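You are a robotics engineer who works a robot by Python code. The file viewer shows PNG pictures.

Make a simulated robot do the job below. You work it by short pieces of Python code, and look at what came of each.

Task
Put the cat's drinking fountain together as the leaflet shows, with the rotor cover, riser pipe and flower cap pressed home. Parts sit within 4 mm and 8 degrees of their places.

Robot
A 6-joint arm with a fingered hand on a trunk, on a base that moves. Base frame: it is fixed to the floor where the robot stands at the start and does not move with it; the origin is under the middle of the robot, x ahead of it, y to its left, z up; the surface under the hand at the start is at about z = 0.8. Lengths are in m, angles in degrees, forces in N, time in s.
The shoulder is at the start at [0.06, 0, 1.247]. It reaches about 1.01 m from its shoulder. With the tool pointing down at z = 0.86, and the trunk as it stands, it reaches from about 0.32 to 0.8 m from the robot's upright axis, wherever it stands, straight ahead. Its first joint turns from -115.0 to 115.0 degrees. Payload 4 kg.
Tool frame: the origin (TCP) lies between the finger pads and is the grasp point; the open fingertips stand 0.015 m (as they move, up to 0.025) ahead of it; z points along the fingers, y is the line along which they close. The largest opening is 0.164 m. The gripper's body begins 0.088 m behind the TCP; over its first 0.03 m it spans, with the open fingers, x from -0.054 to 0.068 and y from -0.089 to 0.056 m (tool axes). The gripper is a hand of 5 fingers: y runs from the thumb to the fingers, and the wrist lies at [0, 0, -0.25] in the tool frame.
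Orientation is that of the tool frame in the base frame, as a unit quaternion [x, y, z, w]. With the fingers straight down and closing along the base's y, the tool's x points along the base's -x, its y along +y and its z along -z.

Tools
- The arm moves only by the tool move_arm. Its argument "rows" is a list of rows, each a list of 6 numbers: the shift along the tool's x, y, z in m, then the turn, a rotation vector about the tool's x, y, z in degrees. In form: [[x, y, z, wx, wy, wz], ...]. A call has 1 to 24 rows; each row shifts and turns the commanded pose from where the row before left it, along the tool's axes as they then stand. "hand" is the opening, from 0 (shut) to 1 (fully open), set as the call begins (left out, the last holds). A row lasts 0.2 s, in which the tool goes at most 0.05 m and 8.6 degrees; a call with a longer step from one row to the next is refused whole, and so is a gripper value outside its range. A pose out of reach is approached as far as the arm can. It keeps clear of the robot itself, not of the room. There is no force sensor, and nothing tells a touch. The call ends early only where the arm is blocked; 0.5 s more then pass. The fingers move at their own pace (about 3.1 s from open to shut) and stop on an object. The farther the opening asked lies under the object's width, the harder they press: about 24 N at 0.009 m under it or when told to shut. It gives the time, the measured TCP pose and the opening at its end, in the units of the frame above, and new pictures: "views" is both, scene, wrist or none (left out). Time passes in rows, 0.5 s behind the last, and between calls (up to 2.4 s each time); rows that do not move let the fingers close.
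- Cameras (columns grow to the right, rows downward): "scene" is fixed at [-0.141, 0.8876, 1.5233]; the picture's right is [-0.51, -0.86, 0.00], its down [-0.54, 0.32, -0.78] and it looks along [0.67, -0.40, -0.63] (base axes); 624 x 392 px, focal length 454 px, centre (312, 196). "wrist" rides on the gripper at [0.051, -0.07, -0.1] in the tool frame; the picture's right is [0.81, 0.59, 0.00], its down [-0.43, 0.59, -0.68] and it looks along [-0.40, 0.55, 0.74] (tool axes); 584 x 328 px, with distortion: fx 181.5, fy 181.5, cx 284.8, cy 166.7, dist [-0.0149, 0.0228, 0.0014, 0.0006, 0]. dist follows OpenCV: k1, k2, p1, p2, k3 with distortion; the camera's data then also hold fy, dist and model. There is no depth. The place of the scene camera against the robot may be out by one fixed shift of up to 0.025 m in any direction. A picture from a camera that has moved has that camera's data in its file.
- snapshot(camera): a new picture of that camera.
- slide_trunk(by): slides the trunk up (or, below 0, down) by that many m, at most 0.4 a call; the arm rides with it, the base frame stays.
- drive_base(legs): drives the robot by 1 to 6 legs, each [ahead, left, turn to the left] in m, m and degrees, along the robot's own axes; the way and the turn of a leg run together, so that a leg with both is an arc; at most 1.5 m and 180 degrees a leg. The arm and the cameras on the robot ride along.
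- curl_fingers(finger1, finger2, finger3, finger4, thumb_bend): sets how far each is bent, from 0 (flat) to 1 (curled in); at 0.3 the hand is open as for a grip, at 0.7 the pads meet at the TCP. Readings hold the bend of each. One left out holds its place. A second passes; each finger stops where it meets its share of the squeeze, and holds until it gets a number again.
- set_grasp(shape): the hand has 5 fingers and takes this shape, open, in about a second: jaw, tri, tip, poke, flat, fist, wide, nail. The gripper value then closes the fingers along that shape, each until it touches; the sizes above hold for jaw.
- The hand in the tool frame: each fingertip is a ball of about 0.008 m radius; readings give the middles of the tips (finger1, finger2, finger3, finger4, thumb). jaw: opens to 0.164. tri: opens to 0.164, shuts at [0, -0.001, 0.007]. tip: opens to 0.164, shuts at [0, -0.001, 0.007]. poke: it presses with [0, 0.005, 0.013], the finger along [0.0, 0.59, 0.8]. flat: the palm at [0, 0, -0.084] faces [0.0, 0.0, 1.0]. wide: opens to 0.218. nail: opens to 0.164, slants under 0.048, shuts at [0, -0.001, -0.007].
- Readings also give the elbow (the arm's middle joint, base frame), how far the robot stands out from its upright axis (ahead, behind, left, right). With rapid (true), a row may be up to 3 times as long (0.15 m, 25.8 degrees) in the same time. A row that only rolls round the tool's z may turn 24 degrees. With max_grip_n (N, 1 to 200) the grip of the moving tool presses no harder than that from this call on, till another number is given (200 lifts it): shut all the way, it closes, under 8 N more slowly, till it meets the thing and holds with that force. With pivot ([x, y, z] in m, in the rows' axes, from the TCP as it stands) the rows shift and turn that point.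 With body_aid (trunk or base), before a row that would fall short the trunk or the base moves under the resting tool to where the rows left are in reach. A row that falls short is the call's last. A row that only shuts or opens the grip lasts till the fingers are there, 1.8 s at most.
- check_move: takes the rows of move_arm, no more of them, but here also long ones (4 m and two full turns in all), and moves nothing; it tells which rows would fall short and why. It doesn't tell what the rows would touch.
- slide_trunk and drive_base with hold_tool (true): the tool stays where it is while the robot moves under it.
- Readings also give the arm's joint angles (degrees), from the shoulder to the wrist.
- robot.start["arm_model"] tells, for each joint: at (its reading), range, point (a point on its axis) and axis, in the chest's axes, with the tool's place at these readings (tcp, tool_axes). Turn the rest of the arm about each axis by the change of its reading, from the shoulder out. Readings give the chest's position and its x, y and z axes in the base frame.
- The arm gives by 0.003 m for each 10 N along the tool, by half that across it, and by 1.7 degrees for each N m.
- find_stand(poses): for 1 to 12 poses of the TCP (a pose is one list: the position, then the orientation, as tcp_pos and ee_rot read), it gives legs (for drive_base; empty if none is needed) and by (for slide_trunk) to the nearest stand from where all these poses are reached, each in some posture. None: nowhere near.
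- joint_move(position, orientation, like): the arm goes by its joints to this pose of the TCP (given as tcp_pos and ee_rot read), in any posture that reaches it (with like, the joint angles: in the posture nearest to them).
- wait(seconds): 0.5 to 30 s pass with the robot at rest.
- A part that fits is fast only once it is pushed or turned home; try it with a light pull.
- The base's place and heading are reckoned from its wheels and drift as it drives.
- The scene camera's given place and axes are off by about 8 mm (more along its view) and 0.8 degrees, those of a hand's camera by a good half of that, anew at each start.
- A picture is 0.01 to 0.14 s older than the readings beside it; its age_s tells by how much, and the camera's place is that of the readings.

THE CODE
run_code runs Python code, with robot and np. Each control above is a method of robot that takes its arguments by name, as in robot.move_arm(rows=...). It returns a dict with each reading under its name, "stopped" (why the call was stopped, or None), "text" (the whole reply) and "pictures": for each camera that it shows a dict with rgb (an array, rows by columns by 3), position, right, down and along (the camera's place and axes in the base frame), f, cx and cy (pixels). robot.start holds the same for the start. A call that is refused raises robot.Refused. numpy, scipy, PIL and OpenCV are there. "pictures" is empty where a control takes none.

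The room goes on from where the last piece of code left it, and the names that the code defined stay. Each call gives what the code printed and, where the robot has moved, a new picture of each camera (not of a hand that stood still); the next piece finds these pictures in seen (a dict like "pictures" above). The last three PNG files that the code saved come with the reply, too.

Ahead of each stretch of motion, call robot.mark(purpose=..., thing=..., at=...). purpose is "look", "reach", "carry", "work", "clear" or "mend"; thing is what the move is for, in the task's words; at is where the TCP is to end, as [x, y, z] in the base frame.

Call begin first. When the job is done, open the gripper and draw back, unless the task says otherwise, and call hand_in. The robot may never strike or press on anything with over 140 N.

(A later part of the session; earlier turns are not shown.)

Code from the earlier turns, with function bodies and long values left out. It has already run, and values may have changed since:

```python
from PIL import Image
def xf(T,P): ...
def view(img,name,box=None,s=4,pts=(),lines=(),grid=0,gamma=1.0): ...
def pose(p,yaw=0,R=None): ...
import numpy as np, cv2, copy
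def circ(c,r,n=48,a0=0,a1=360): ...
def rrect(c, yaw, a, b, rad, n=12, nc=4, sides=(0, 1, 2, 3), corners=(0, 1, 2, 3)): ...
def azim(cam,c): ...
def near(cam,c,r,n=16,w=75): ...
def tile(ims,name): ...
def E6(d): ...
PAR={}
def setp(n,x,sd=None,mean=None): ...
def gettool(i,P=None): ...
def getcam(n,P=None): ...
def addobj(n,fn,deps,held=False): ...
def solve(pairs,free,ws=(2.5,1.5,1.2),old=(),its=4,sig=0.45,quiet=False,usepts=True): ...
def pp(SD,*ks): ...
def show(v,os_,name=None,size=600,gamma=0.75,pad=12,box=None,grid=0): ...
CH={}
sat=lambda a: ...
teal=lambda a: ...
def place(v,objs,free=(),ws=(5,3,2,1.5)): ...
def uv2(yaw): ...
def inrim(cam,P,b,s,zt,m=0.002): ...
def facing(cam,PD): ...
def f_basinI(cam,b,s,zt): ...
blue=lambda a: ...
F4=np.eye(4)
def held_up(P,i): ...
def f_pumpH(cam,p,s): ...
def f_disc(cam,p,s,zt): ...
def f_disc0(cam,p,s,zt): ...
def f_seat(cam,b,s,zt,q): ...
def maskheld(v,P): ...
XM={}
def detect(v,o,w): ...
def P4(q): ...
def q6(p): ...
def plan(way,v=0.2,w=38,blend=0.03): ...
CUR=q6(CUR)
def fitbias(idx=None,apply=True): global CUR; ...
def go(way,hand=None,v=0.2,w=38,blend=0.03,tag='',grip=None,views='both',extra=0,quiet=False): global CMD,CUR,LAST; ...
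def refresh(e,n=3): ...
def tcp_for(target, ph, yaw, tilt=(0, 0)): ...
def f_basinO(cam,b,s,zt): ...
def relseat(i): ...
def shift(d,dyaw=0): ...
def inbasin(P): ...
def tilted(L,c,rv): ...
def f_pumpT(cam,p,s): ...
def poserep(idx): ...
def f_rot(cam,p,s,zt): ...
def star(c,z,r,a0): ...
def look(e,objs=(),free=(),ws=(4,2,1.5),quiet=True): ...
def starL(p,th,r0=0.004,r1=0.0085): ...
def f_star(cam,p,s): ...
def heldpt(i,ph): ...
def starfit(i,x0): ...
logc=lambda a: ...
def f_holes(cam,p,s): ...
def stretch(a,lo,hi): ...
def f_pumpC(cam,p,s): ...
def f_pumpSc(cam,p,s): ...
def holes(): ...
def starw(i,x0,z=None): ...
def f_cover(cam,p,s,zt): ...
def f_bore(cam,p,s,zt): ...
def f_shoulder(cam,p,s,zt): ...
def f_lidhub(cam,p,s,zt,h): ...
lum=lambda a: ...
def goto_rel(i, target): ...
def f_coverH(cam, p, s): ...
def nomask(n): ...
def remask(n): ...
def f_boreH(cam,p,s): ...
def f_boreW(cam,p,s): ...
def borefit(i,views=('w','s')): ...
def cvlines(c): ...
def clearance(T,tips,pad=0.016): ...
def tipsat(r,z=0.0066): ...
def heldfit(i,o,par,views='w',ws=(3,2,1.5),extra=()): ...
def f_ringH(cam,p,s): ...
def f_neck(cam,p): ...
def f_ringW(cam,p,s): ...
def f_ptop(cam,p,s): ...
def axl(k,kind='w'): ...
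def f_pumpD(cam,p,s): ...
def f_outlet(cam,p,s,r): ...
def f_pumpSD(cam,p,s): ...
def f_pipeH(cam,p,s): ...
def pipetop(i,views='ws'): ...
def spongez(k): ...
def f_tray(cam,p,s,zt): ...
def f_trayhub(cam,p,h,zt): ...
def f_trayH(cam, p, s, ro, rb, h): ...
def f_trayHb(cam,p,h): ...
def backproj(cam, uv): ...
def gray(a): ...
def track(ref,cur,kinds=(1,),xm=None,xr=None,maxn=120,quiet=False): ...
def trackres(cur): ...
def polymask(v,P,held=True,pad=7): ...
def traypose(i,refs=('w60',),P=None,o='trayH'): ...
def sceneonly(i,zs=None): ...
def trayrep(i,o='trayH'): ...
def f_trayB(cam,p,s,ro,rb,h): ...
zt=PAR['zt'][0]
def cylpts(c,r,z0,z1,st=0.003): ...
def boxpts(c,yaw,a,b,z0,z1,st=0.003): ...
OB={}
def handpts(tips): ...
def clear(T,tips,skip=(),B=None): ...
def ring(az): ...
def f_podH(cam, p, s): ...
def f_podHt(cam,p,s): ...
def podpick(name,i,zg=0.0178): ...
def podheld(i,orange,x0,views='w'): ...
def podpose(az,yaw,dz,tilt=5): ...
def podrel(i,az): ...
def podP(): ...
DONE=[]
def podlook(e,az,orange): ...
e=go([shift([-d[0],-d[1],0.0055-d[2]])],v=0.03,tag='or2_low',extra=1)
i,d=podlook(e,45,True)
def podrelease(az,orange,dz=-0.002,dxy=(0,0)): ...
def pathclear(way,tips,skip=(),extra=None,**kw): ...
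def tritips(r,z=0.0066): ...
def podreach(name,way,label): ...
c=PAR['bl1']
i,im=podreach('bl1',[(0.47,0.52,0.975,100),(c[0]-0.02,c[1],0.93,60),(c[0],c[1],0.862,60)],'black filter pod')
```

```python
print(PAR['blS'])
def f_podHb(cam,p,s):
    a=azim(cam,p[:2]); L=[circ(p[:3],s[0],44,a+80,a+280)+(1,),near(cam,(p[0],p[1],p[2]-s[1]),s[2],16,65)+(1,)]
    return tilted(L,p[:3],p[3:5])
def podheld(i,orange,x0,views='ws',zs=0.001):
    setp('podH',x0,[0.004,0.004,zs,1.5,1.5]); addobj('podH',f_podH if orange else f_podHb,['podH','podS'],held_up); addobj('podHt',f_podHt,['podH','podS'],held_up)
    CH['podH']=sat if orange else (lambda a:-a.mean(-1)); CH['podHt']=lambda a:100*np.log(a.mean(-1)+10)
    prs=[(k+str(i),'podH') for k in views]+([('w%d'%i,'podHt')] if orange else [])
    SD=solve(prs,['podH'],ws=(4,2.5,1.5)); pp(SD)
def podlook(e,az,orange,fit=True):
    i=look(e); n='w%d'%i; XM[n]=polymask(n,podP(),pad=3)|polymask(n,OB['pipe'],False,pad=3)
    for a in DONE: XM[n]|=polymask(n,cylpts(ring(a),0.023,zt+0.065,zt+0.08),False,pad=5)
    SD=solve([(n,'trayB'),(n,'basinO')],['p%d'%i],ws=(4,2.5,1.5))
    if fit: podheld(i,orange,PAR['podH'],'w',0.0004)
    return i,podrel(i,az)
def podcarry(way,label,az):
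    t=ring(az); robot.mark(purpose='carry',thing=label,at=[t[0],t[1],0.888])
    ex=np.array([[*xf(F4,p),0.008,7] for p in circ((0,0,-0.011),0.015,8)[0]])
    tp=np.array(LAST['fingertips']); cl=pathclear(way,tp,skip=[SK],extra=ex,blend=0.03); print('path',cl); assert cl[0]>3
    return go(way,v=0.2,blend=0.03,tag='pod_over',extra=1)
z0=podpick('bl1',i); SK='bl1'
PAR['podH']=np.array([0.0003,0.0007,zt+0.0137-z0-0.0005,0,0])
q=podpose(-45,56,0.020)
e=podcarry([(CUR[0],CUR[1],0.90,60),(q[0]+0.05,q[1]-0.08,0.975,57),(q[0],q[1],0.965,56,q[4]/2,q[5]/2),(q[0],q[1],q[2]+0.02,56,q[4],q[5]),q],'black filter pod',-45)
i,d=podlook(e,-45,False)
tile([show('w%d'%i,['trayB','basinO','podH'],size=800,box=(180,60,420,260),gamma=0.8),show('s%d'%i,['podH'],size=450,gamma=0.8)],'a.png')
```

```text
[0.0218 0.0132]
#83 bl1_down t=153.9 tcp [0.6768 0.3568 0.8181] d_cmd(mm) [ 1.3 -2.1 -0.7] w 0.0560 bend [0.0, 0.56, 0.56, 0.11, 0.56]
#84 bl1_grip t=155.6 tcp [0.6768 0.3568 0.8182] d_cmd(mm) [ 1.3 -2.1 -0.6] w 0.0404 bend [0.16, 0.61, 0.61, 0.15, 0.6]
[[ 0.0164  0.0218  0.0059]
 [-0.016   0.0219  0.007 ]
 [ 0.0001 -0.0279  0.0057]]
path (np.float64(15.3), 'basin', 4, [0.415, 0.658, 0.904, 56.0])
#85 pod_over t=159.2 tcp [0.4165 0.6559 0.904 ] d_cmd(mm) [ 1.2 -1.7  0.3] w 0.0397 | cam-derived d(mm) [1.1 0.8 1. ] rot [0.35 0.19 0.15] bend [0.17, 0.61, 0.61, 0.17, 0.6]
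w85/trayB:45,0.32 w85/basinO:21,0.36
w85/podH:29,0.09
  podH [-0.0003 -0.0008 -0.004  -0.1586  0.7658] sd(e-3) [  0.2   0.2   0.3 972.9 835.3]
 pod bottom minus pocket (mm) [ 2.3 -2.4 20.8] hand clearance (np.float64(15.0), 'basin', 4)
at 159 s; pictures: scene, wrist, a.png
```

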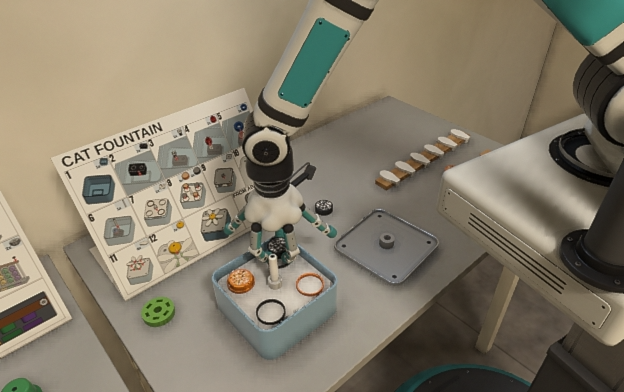

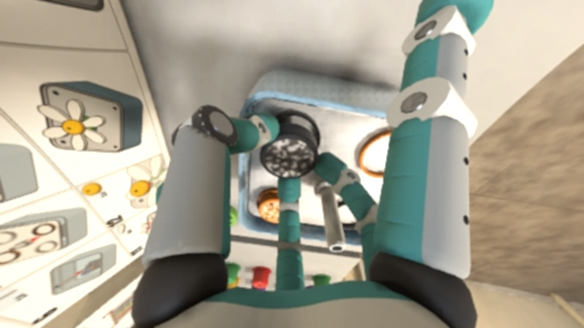

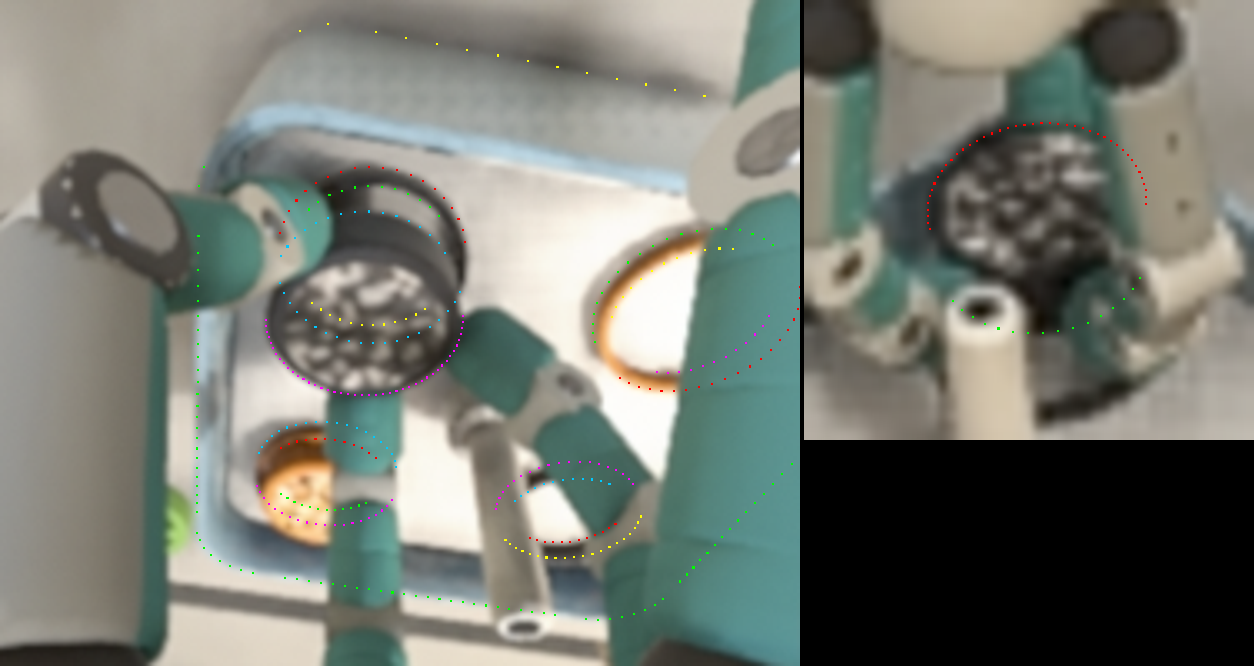

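```python
e=go([shift([-d[0],-d[1],-0.008]),shift([-d[0],-d[1],0.0052-d[2]])],v=0.03,blend=0.002,tag='bl1_low',extra=1)
i,d=podlook(e,-45,False,False)
def podshow(i,az):
    p=getcam('s%d'%i).proj(ring(az)+[0,0,0.01]); tile([show('w%d'%i,['trayB','podH'],size=550,box=(240,100,340,195),gamma=0.6),show('s%d'%i,['trayB','podH'],size=520,box=(p[0]-24,p[1]-24,p[0]+24,p[1]+24),gamma=0.7)],'a.png')
podshow(i,-45)
```

```text
#86 bl1_low t=160.6 tcp [0.4148 0.6587 0.8879] d_cmd(mm) [ 1.8 -1.3 -0.1] w 0.0416 | cam-derived d(mm) [ 0.8 -0.9  2.7] rot [0.27 0.18 0.08] bend [0.17, 0.61, 0.61, 0.17, 0.6]
w86/trayB:33,0.26 w86/basinO:16,0.61
 pod bottom minus pocket (mm) [-0.1 -0.1  3.9] hand clearance (np.float64(2.1), 'basin', 4)
at 161 s; pictures: scene, wrist, a.png
```

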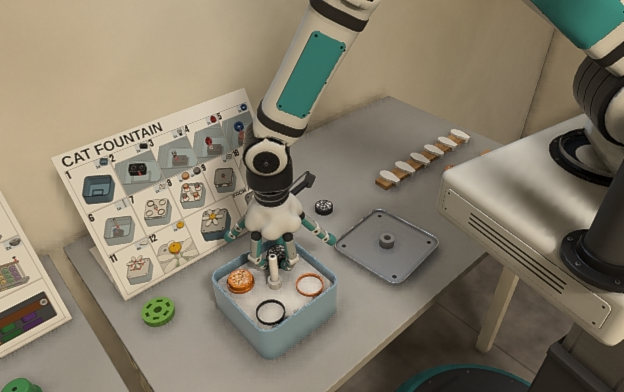

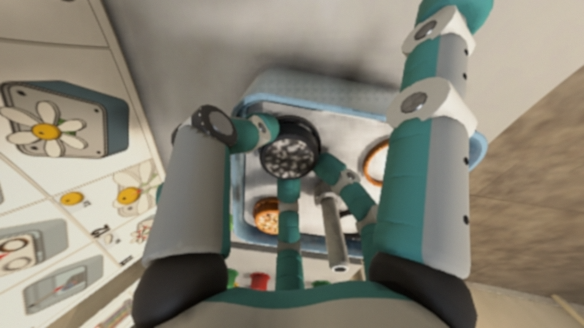

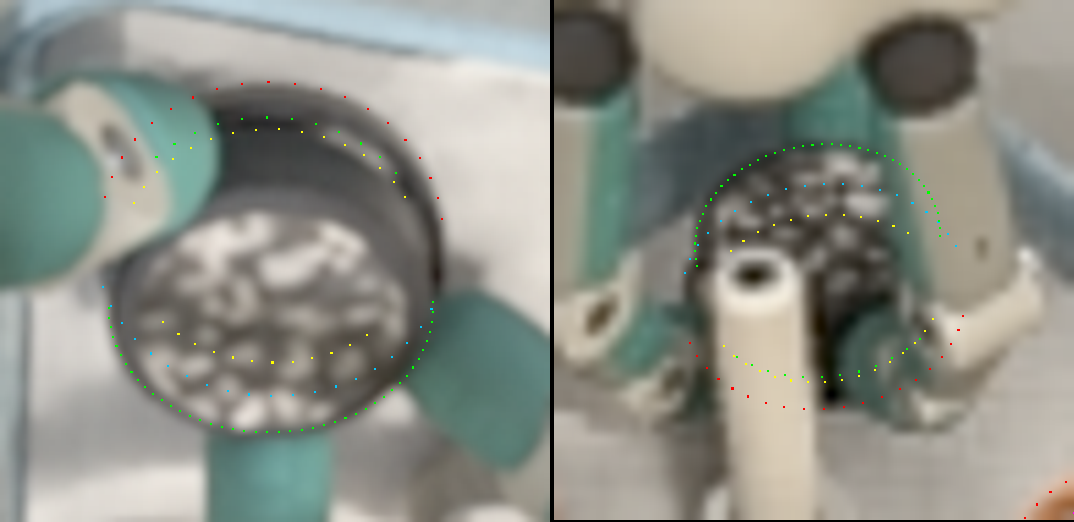

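```python
i=podrelease(-45,False,dz=-0.0012); OB['bl1']=cylpts(ring(-45),0.022,zt+0.065,zt+0.079)
B=handpts(tritips(0.036)); B2=handpts(np.r_[[[0.093,-0.03,0.004]],tipsat(0.028)[1:3],[[-0.093,-0.03,0.004]],tipsat(0.028)[4:]])
for k,ys in(('or1',range(-57,-30,3)),('bl2',range(-99,-54,6))):
    print(k,[(y,float(clear(pose([*PAR[k],zt+0.017],y),None,[k],B)[0]),float(clear(pose([*PAR[k],zt+0.017],y),None,[k],B2)[0])) for y in ys])
```

```text
#87 pod_set t=160.8 tcp [0.4146 0.6588 0.8878] d_cmd(mm) [ 1.6 -1.2  1. ] w 0.0415 bend [0.17, 0.61, 0.61, 0.17, 0.6]
#88 pod_open t=162.3 tcp [0.4148 0.6591 0.8874] d_cmd(mm) [ 1.8 -0.9  0.6] w 0.0476 bend [0.09, 0.59, 0.59, 0.0, 0.58]
#89 pod_left t=163.9 tcp [0.4138 0.6597 0.9757] d_cmd(mm) [ 0.8 -0.3  0.7] w 0.0569 | cam-derived d(mm) [ 0.7 -1.2  2. ] rot [ 0.01 -0.06  0.07] bend [0.0, 0.57, 0.56, 0.0, 0.56]
w89/trayB:109,0.45 w89/basinO:66,0.25
or1 [(-57, 0.9, 7.0), (-54, 2.1, 7.7), (-51, 3.8, 8.8), (-48, 5.8, 10.1), (-45, 8.1, 11.7), (-42, 7.9, 11.8), (-39, 5.8, 10.2), (-36, 1.5, 6.1), (-33, -0.4, 1.6)]
bl2 [(-99, 12.8, 20.2), (-93, 21.2, 27.9), (-87, 27.1, 31.5), (-81, 26.2, 30.7), (-75, 25.4, 31.1), (-69, 25.8, 32.5), (-63, 27.3, 33.5), (-57, 26.9, 34.0)]
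at 164 s; pictures: scene, wrist, a.png
```

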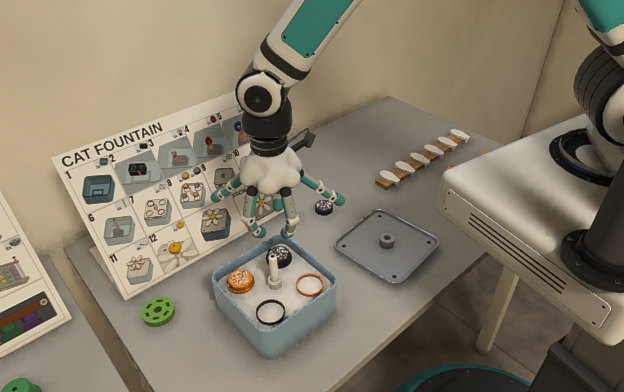

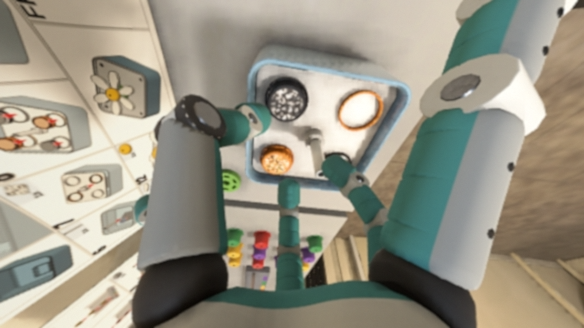

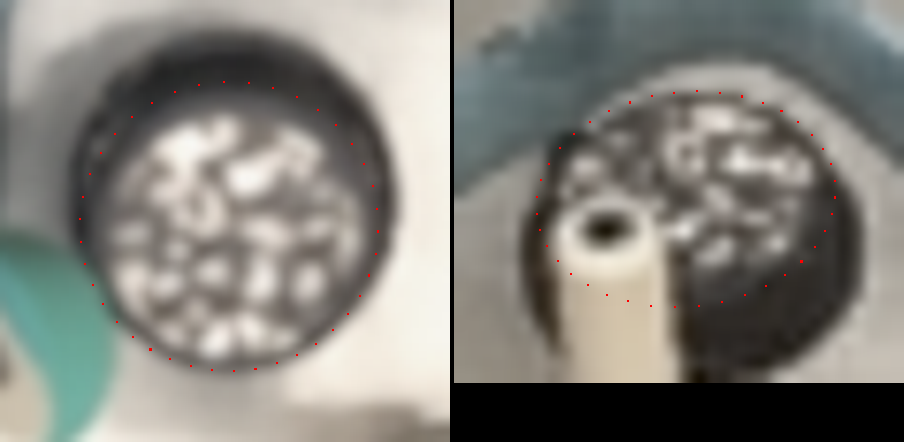

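```python
fitbias(); c=PAR['or1']
i,im=podreach('or1',[(0.47,0.45,0.975,20),(c[0],c[1],0.92,-44),(c[0],c[1],0.862,-44)],'orange filter pod')
w=getcam('w%d'%i); T=pose([*PAR['or1'],zt+0.017],-44)
L=[w.proj(circ(p,0.009,20)[0]) for p in xf(T,tritips(0.036))]
im2=view(w.rgb,None,None,1.7,lines=L); tile([im,im2],'a.png')
```

```text
path (np.float64(34.5), 'or1', 1, [0.508, 0.098, 0.862, -44.0])
#90 or1_above t=168.3 tcp [0.5077 0.0978 0.8625] d_cmd(mm) [-0.3 -0.4  0.5] w 0.0569 | cam-derived d(mm) [ 1.6 -0.9  2.3] rot [ 0.01  0.04 -0.06] bend [0.0, 0.57, 0.56, 0.0, 0.56]
w90/or1:32,0.50
tool minus pod [-0.1 -0.5 61.7]
at 168 s; pictures: scene, wrist, a.png
```

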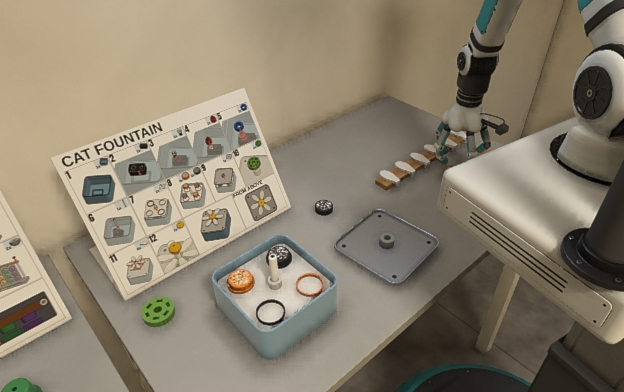

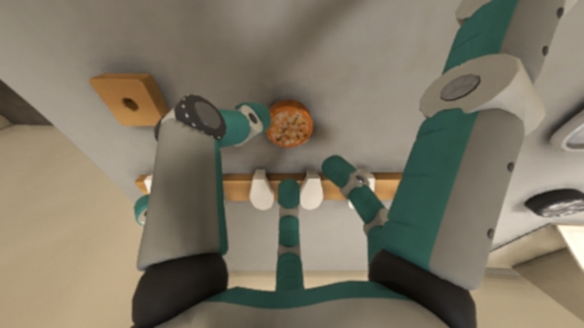

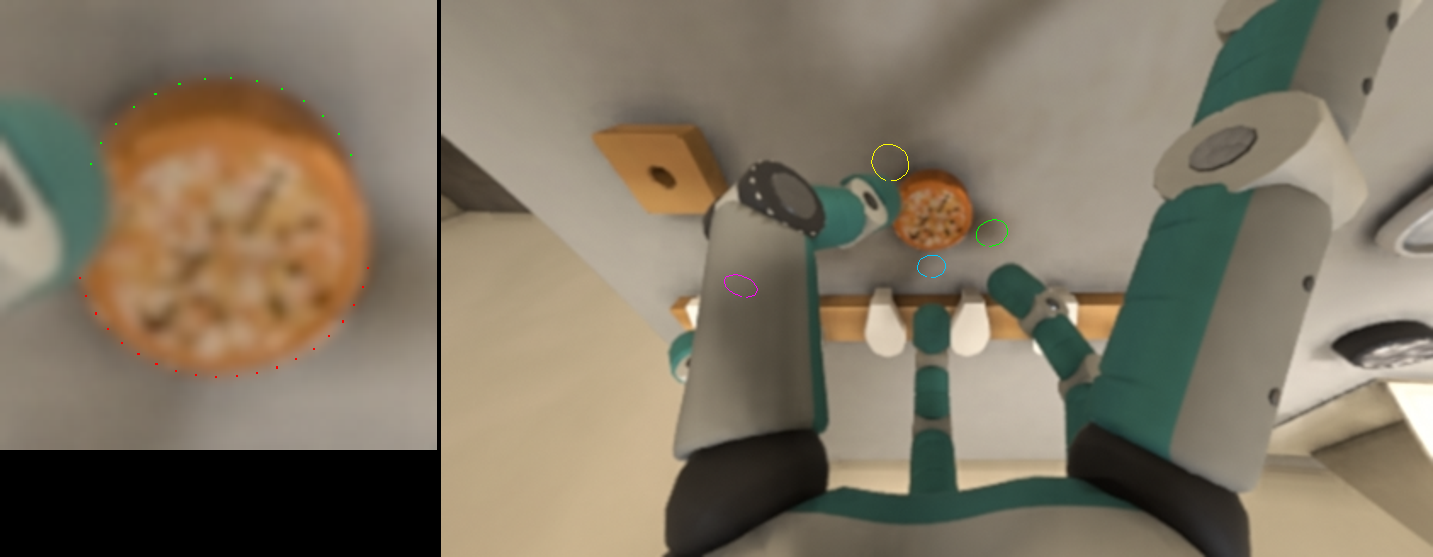

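```python
z0=podpick('or1',i); SK='or1'
PAR['podH']=np.array([0.0,0.0,zt+0.0137-z0-0.0005,0,0])
q=podpose(-135,-34,0.020)
e=podcarry([(CUR[0],CUR[1],0.90,-44),(0.46,0.42,0.965,-38),(q[0]+0.01,q[1]-0.02,0.965,-34),(q[0],q[1],q[2]+0.025,-34,q[4],q[5]),q],'orange filter pod',-135)
i,d=podlook(e,-135,True)
tile([show('w%d'%i,['trayB','basinO','podH'],size=800,box=(180,60,420,260),gamma=0.8),show('s%d'%i,['podH'],size=450,gamma=0.8)],'a.png')
```

```text
#91 or1_down t=169.8 tcp [0.5093 0.0972 0.8182] d_cmd(mm) [ 1.2 -1.5  0.1] w 0.0569 bend [0.0, 0.57, 0.56, 0.0, 0.56]
#92 or1_grip t=171.9 tcp [0.5093 0.0977 0.8183] d_cmd(mm) [ 1.2 -1.   0.2] w 0.0410 bend [0.22, 0.61, 0.61, 0.17, 0.6]
[[ 0.0164  0.0224  0.0055]
 [-0.0165  0.0206  0.0058]
 [-0.0004 -0.0279  0.0053]]
path (np.float64(14.6), 'pipe', 1, [0.329, 0.641, 0.904, -34.0])
#93 pod_over t=177.0 tcp [0.3294 0.64   0.902 ] d_cmd(mm) [ 0.3 -1.  -1.7] w 0.0411 | cam-derived d(mm) [ 0.9  1.4 -0.1] rot [-0.13  0.   -0.17] bend [0.26, 0.61, 0.61, 0.17, 0.6]
w93/trayB:34,0.27 w93/basinO:26,0.19
w93/podH:34,0.15 w93/podHt:9,0.09
  podH [-0.0007 -0.0003 -0.0035  1.7569 -0.7087] sd(e-3) [  0.1   0.2   0.3 618.7 575.8]
 pod bottom minus pocket (mm) [ 0.3  0.2 18.9] hand clearance (np.float64(13.8), 'pipe', 1)
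at 177 s; pictures: scene, wrist, a.png
```

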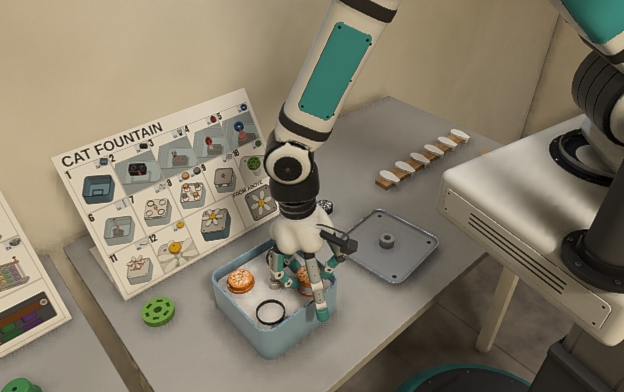

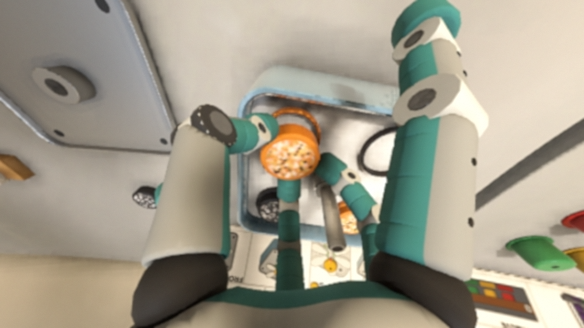

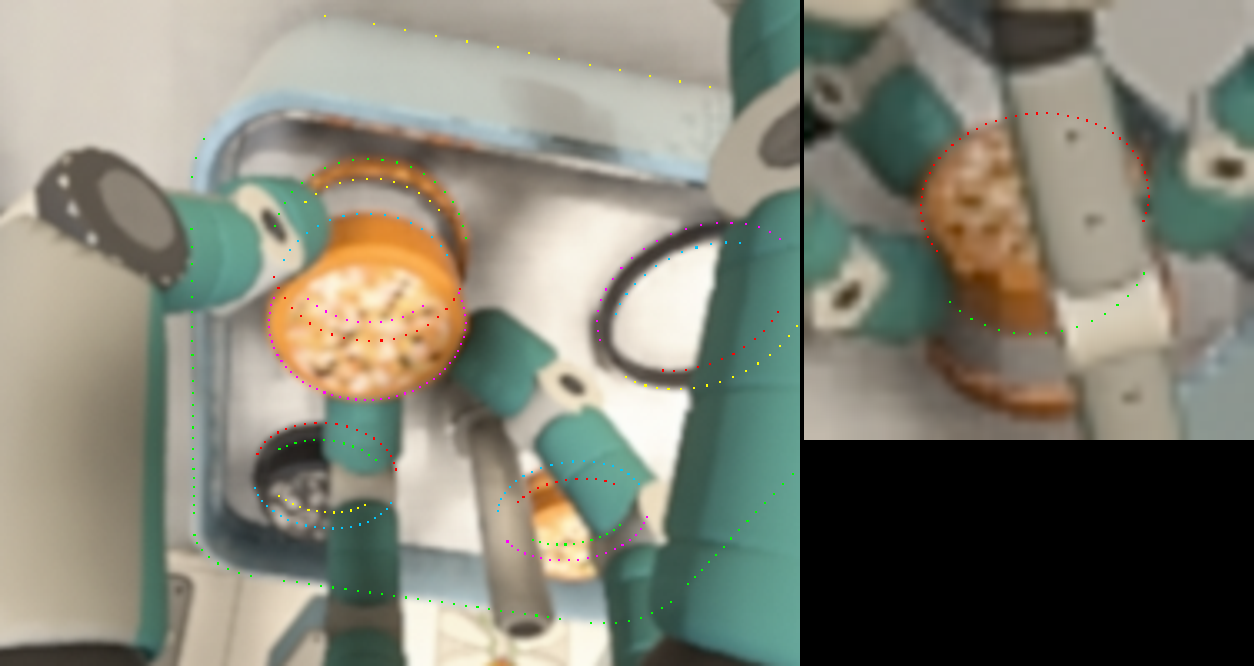

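```python
e=go([shift([-d[0],-d[1],0.0048-d[2]])],v=0.03,tag='or1_low',extra=1)
i,d=podlook(e,-135,True,False); podshow(i,-135)
```

```text
#94 or1_low t=178.1 tcp [0.329  0.6394 0.8898] d_cmd(mm) [ 0.3 -1.4  0.2] w 0.0413 | cam-derived d(mm) [ 0.8 -0.5  1.5] rot [ 0.02  0.06 -0.14] bend [0.26, 0.61, 0.61, 0.17, 0.6]
w94/trayB:21,0.39 w94/basinO:30,0.24
 pod bottom minus pocket (mm) [-0.1 -1.   7.2] hand clearance (np.float64(4.1), 'basin', 4)
at 178 s; pictures: scene, wrist, a.png
```

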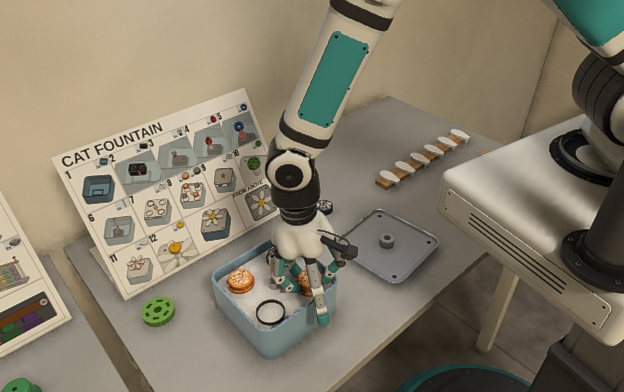

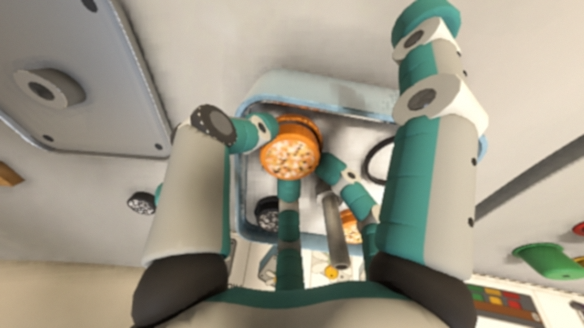

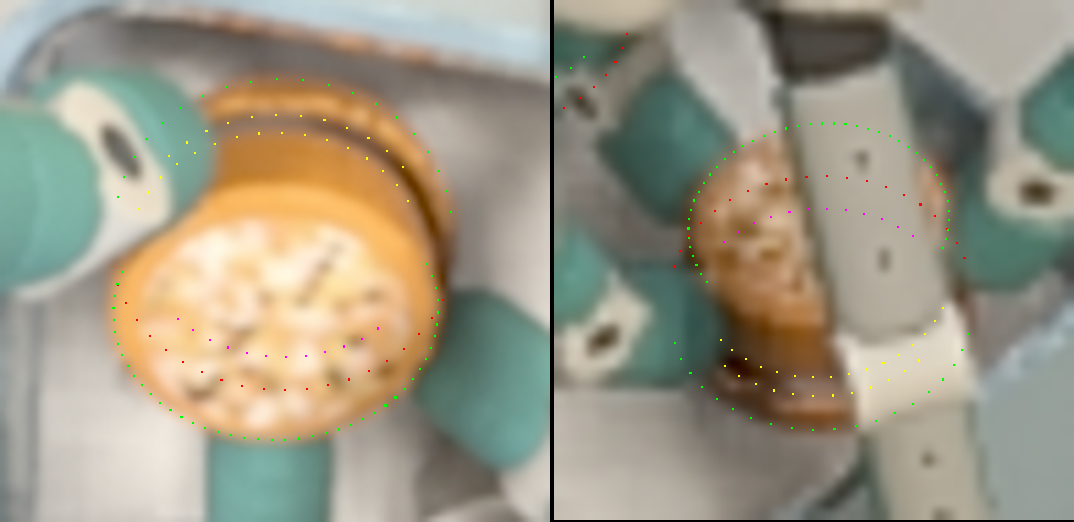

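```python
i=podrelease(-135,True,dz=-0.003,dxy=(0.0001,0.0008)); OB['or1']=cylpts(ring(-135),0.022,zt+0.065,zt+0.079)
Image.open('a.png').save('b.png')
c=PAR['bl2']
i,im=podreach('bl2',[(0.42,0.53,0.975,-55),(c[0],c[1]-0.01,0.92,-84),(c[0],c[1],0.862,-84)],'black filter pod'); im.save('a.png')
```

```text
#95 pod_set t=178.7 tcp [0.3294 0.6423 0.8884] d_cmd(mm) [0.6 0.7 1.8] w 0.0421 bend [0.26, 0.62, 0.61, 0.17, 0.59]
#96 pod_open t=180.0 tcp [0.3294 0.6419 0.8863] d_cmd(mm) [ 0.6  0.3 -0.3] w 0.0482 bend [0.26, 0.62, 0.6, 0.17, 0.58]
#97 pod_left t=181.7 tcp [0.3279 0.6411 0.9752] d_cmd(mm) [-0.9 -0.5  0.2] w 0.0573 | cam-derived d(mm) [-0.5 -0.6  1.6] rot [-0.09 -0.07  0.01] bend [0.08, 0.56, 0.57, 0.01, 0.56]
w97/trayB:89,0.29 w97/basinO:71,0.18
path (np.float64(32.4), 'pipe', 1, [0.341, 0.627, 0.975, -36.764])
#98 bl2_above t=184.3 tcp [0.5635 0.4655 0.8616] d_cmd(mm) [ 1.3  0.6 -0.4] w 0.0573 | cam-derived d(mm) [ 0.6  0.4 -0.4] rot [ 0.11  0.08 -0.04] bend [0.05, 0.56, 0.57, 0.01, 0.56]
w98/bl2:32,0.18
tool minus pod [ 0.8 -0.3 60.4]
at 184 s; pictures: scene, wrist, b.png, a.png
```

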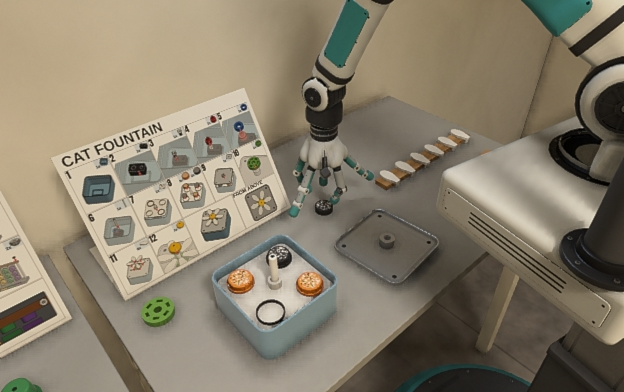

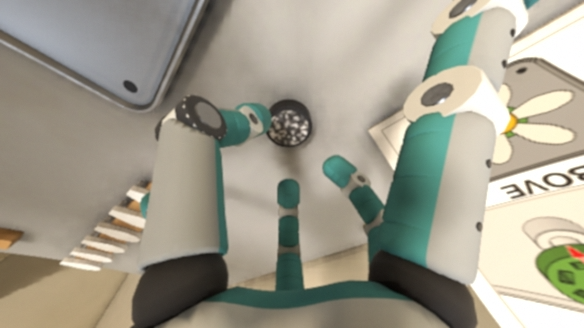

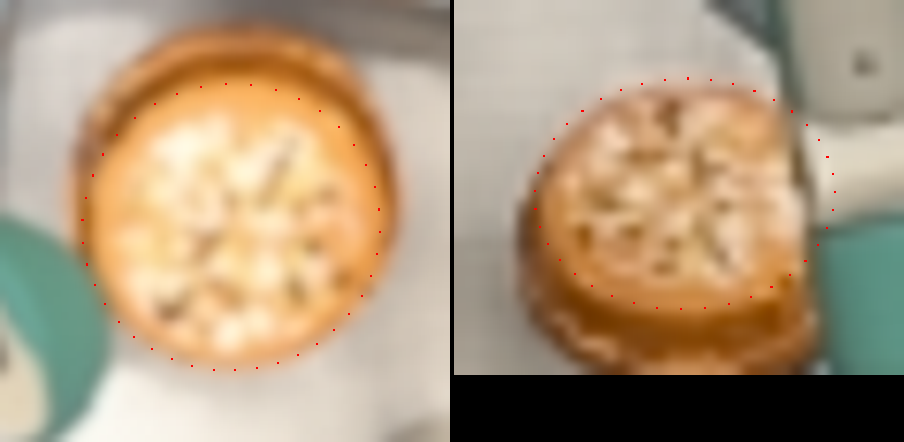

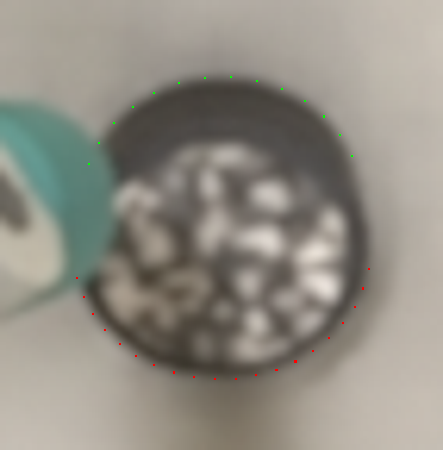

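```python
z0=podpick('bl2',i); SK='bl2'
PAR['podH']=np.array([0.0,0.0,zt+0.0137-z0-0.0005,0,0])
q=podpose(135,-124,0.020)
e=podcarry([(CUR[0],CUR[1],0.89,-84),(0.46,0.57,0.98,-100),(q[0],q[1],0.985,-124),(q[0],q[1],q[2]+0.025,-124,q[4],q[5]),q],'black filter pod',135)
i,d=podlook(e,135,False)
tile([show('w%d'%i,['trayB','basinO','podH'],size=800,box=(180,60,420,260),gamma=0.8),show('s%d'%i,['podH'],size=450,gamma=0.8)],'a.png')
```

```text
#99 bl2_down t=185.6 tcp [0.5631 0.4648 0.8189] d_cmd(mm) [ 1.7 -0.4 -0.5] w 0.0573 bend [0.05, 0.56, 0.57, 0.01, 0.56]
#100 bl2_grip t=187.3 tcp [0.563  0.4647 0.8189] d_cmd(mm) [ 1.6 -0.5 -0.5] w 0.0404 bend [0.13, 0.6, 0.61, 0.15, 0.6]
[[ 0.0162  0.0235  0.0064]
 [-0.0161  0.022   0.0053]
 [ 0.     -0.0272  0.0061]]
path (np.float64(15.0), 'pipe', 1, [0.312, 0.727, 0.904, -124.0])
#101 pod_over t=190.7 tcp [0.3137 0.7265 0.904 ] d_cmd(mm) [ 1.8 -0.3 -0.3] w 0.0401 | cam-derived d(mm) [0.8 1.3 2.6] rot [-0.04  0.07 -0.31] bend [0.16, 0.6, 0.61, 0.18, 0.6]
w101/trayB:32,0.19 w101/basinO:25,0.28
w101/podH:27,0.04
  podH [-0.0009  0.0006 -0.0045 -0.48   -0.0056] sd(e-3) [  0.3   0.2   0.4 891.  870.1]
 pod bottom minus pocket (mm) [ 2.7  0.1 19.2] hand clearance (np.float64(14.3), 'pipe', 2)
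at 191 s; pictures: scene, wrist, a.png
```

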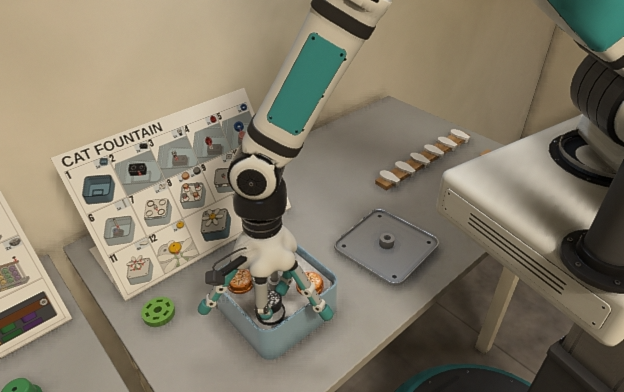

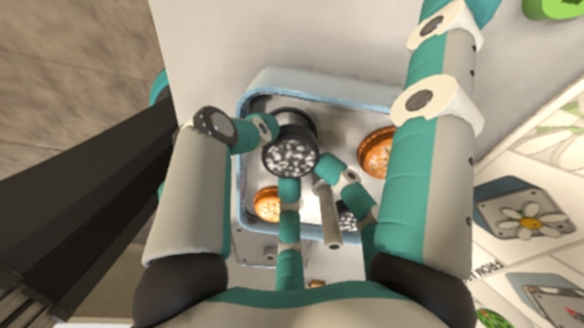

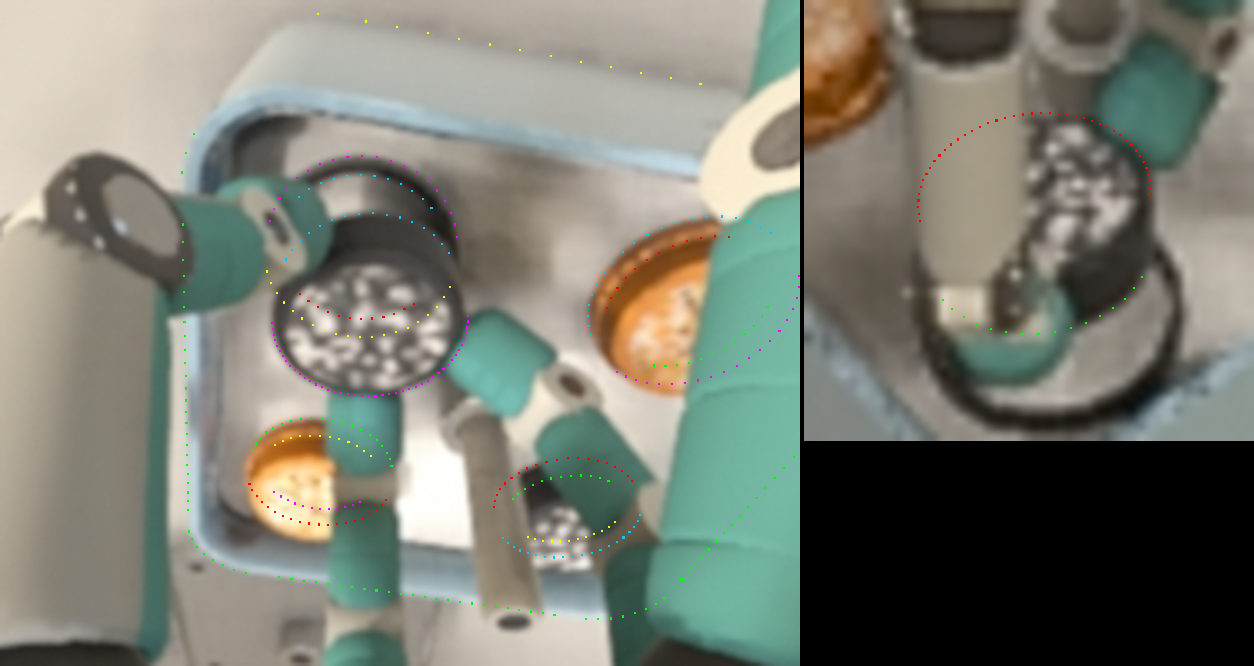

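```python
e=go([shift([-d[0],-d[1],-0.007]),shift([-d[0],-d[1],0.0045-d[2]])],v=0.03,blend=0.002,tag='bl2_low',extra=1)
i,d=podlook(e,135,False,False); podshow(i,135)
```

```text
#102 bl2_low t=192.1 tcp [0.3097 0.7255 0.8897] d_cmd(mm) [ 0.5 -1.2  0.1] w 0.0400 | cam-derived d(mm) [0.4 2.8 0.7] rot [-0.02  0.02 -0.3 ] bend [0.16, 0.6, 0.61, 0.18, 0.6]
w102/trayB:29,0.13 w102/basinO:24,0.14
 pod bottom minus pocket (mm) [-0.7 -0.3  5.4] hand clearance (np.float64(3.7), 'basin', 4)
at 192 s; pictures: scene, wrist, a.png
```

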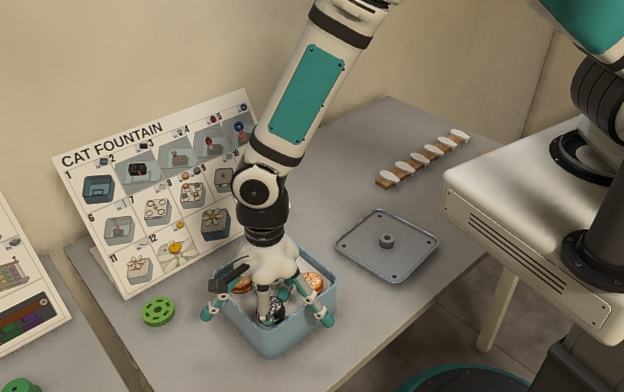

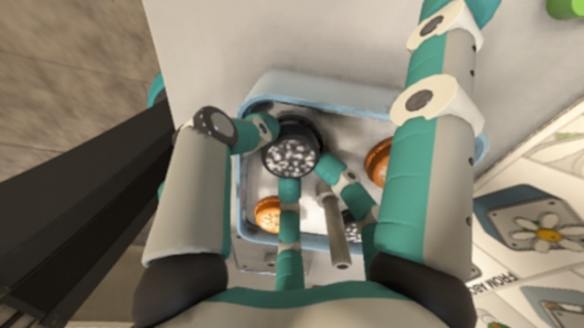

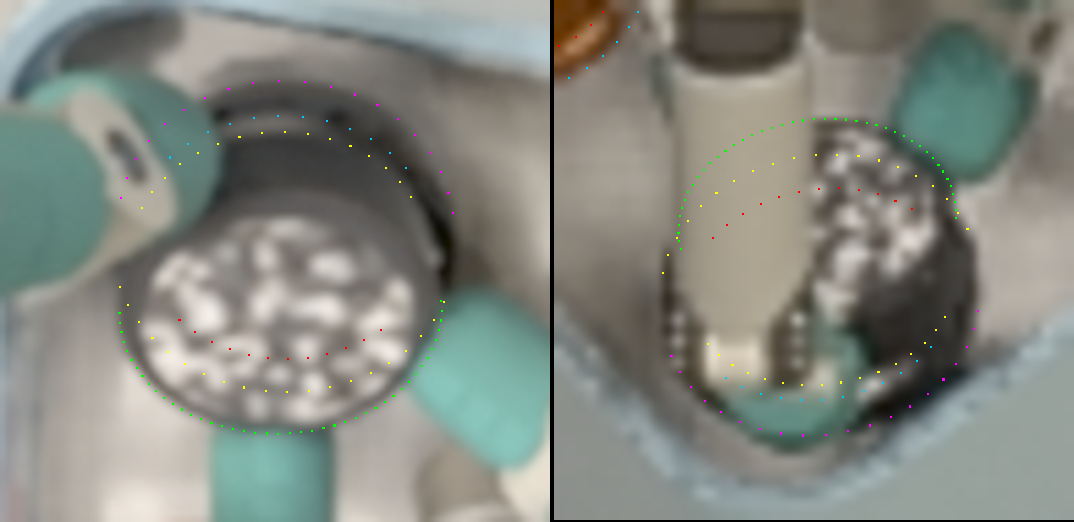

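```python
i=podrelease(135,False,dz=-0.002,dxy=(0.0005,0.0002)); OB['bl2']=cylpts(ring(135),0.022,zt+0.065,zt+0.079)
def f_lidO(cam,p,s,zt):
    top=rrect([p[0],p[1],zt[0]+s[2]],p[2],s[0],s[0],s[1],n=14,nc=4); bot=rrect([p[0],p[1],zt[0]+s[3]],p[2],s[0],s[0],s[1],n=14,nc=4)
    return [top+(0,facing(cam,top)<0),bot+(0,facing(cam,bot)>0)]
setp('lidOS',[0.087,0.0235,0.012,0.003],[0.003,0.004,0.003,0.003]); addobj('lidO',f_lidO,['lid','lidOS','zt'])
for n in('w93','w94','w98','w78'): pass
tile([show('s0','lidO',size=700,pad=6),show('w23','lidO',size=700,box=(330,0,584,190))],'b.png')
view(getcam('w94').rgb,'c.png',(0,20,200,190),5,gamma=0.8)
```

```text
#103 pod_set t=192.6 tcp [0.3106 0.7259 0.89  ] d_cmd(mm) [ 0.9 -1.   2.4] w 0.0403 bend [0.16, 0.61, 0.61, 0.18, 0.6]
#104 pod_open t=194.1 tcp [0.3089 0.7269 0.8864] d_cmd(mm) [-0.8  0.  -1.2] w 0.0462 bend [0.16, 0.57, 0.59, 0.19, 0.59]
#105 pod_left t=195.8 tcp [0.3107 0.7261 0.973 ] d_cmd(mm) [ 1.  -0.8 -2. ] w 0.0557 | cam-derived d(mm) [ 1.3  0.1 -0.7] rot [ 0.05  0.02 -0.12] bend [0.0, 0.57, 0.57, 0.0, 0.57]
w105/trayB:52,0.13 w105/basinO:69,0.37
at 196 s; pictures: scene, wrist, a.png, b.png, c.png
```

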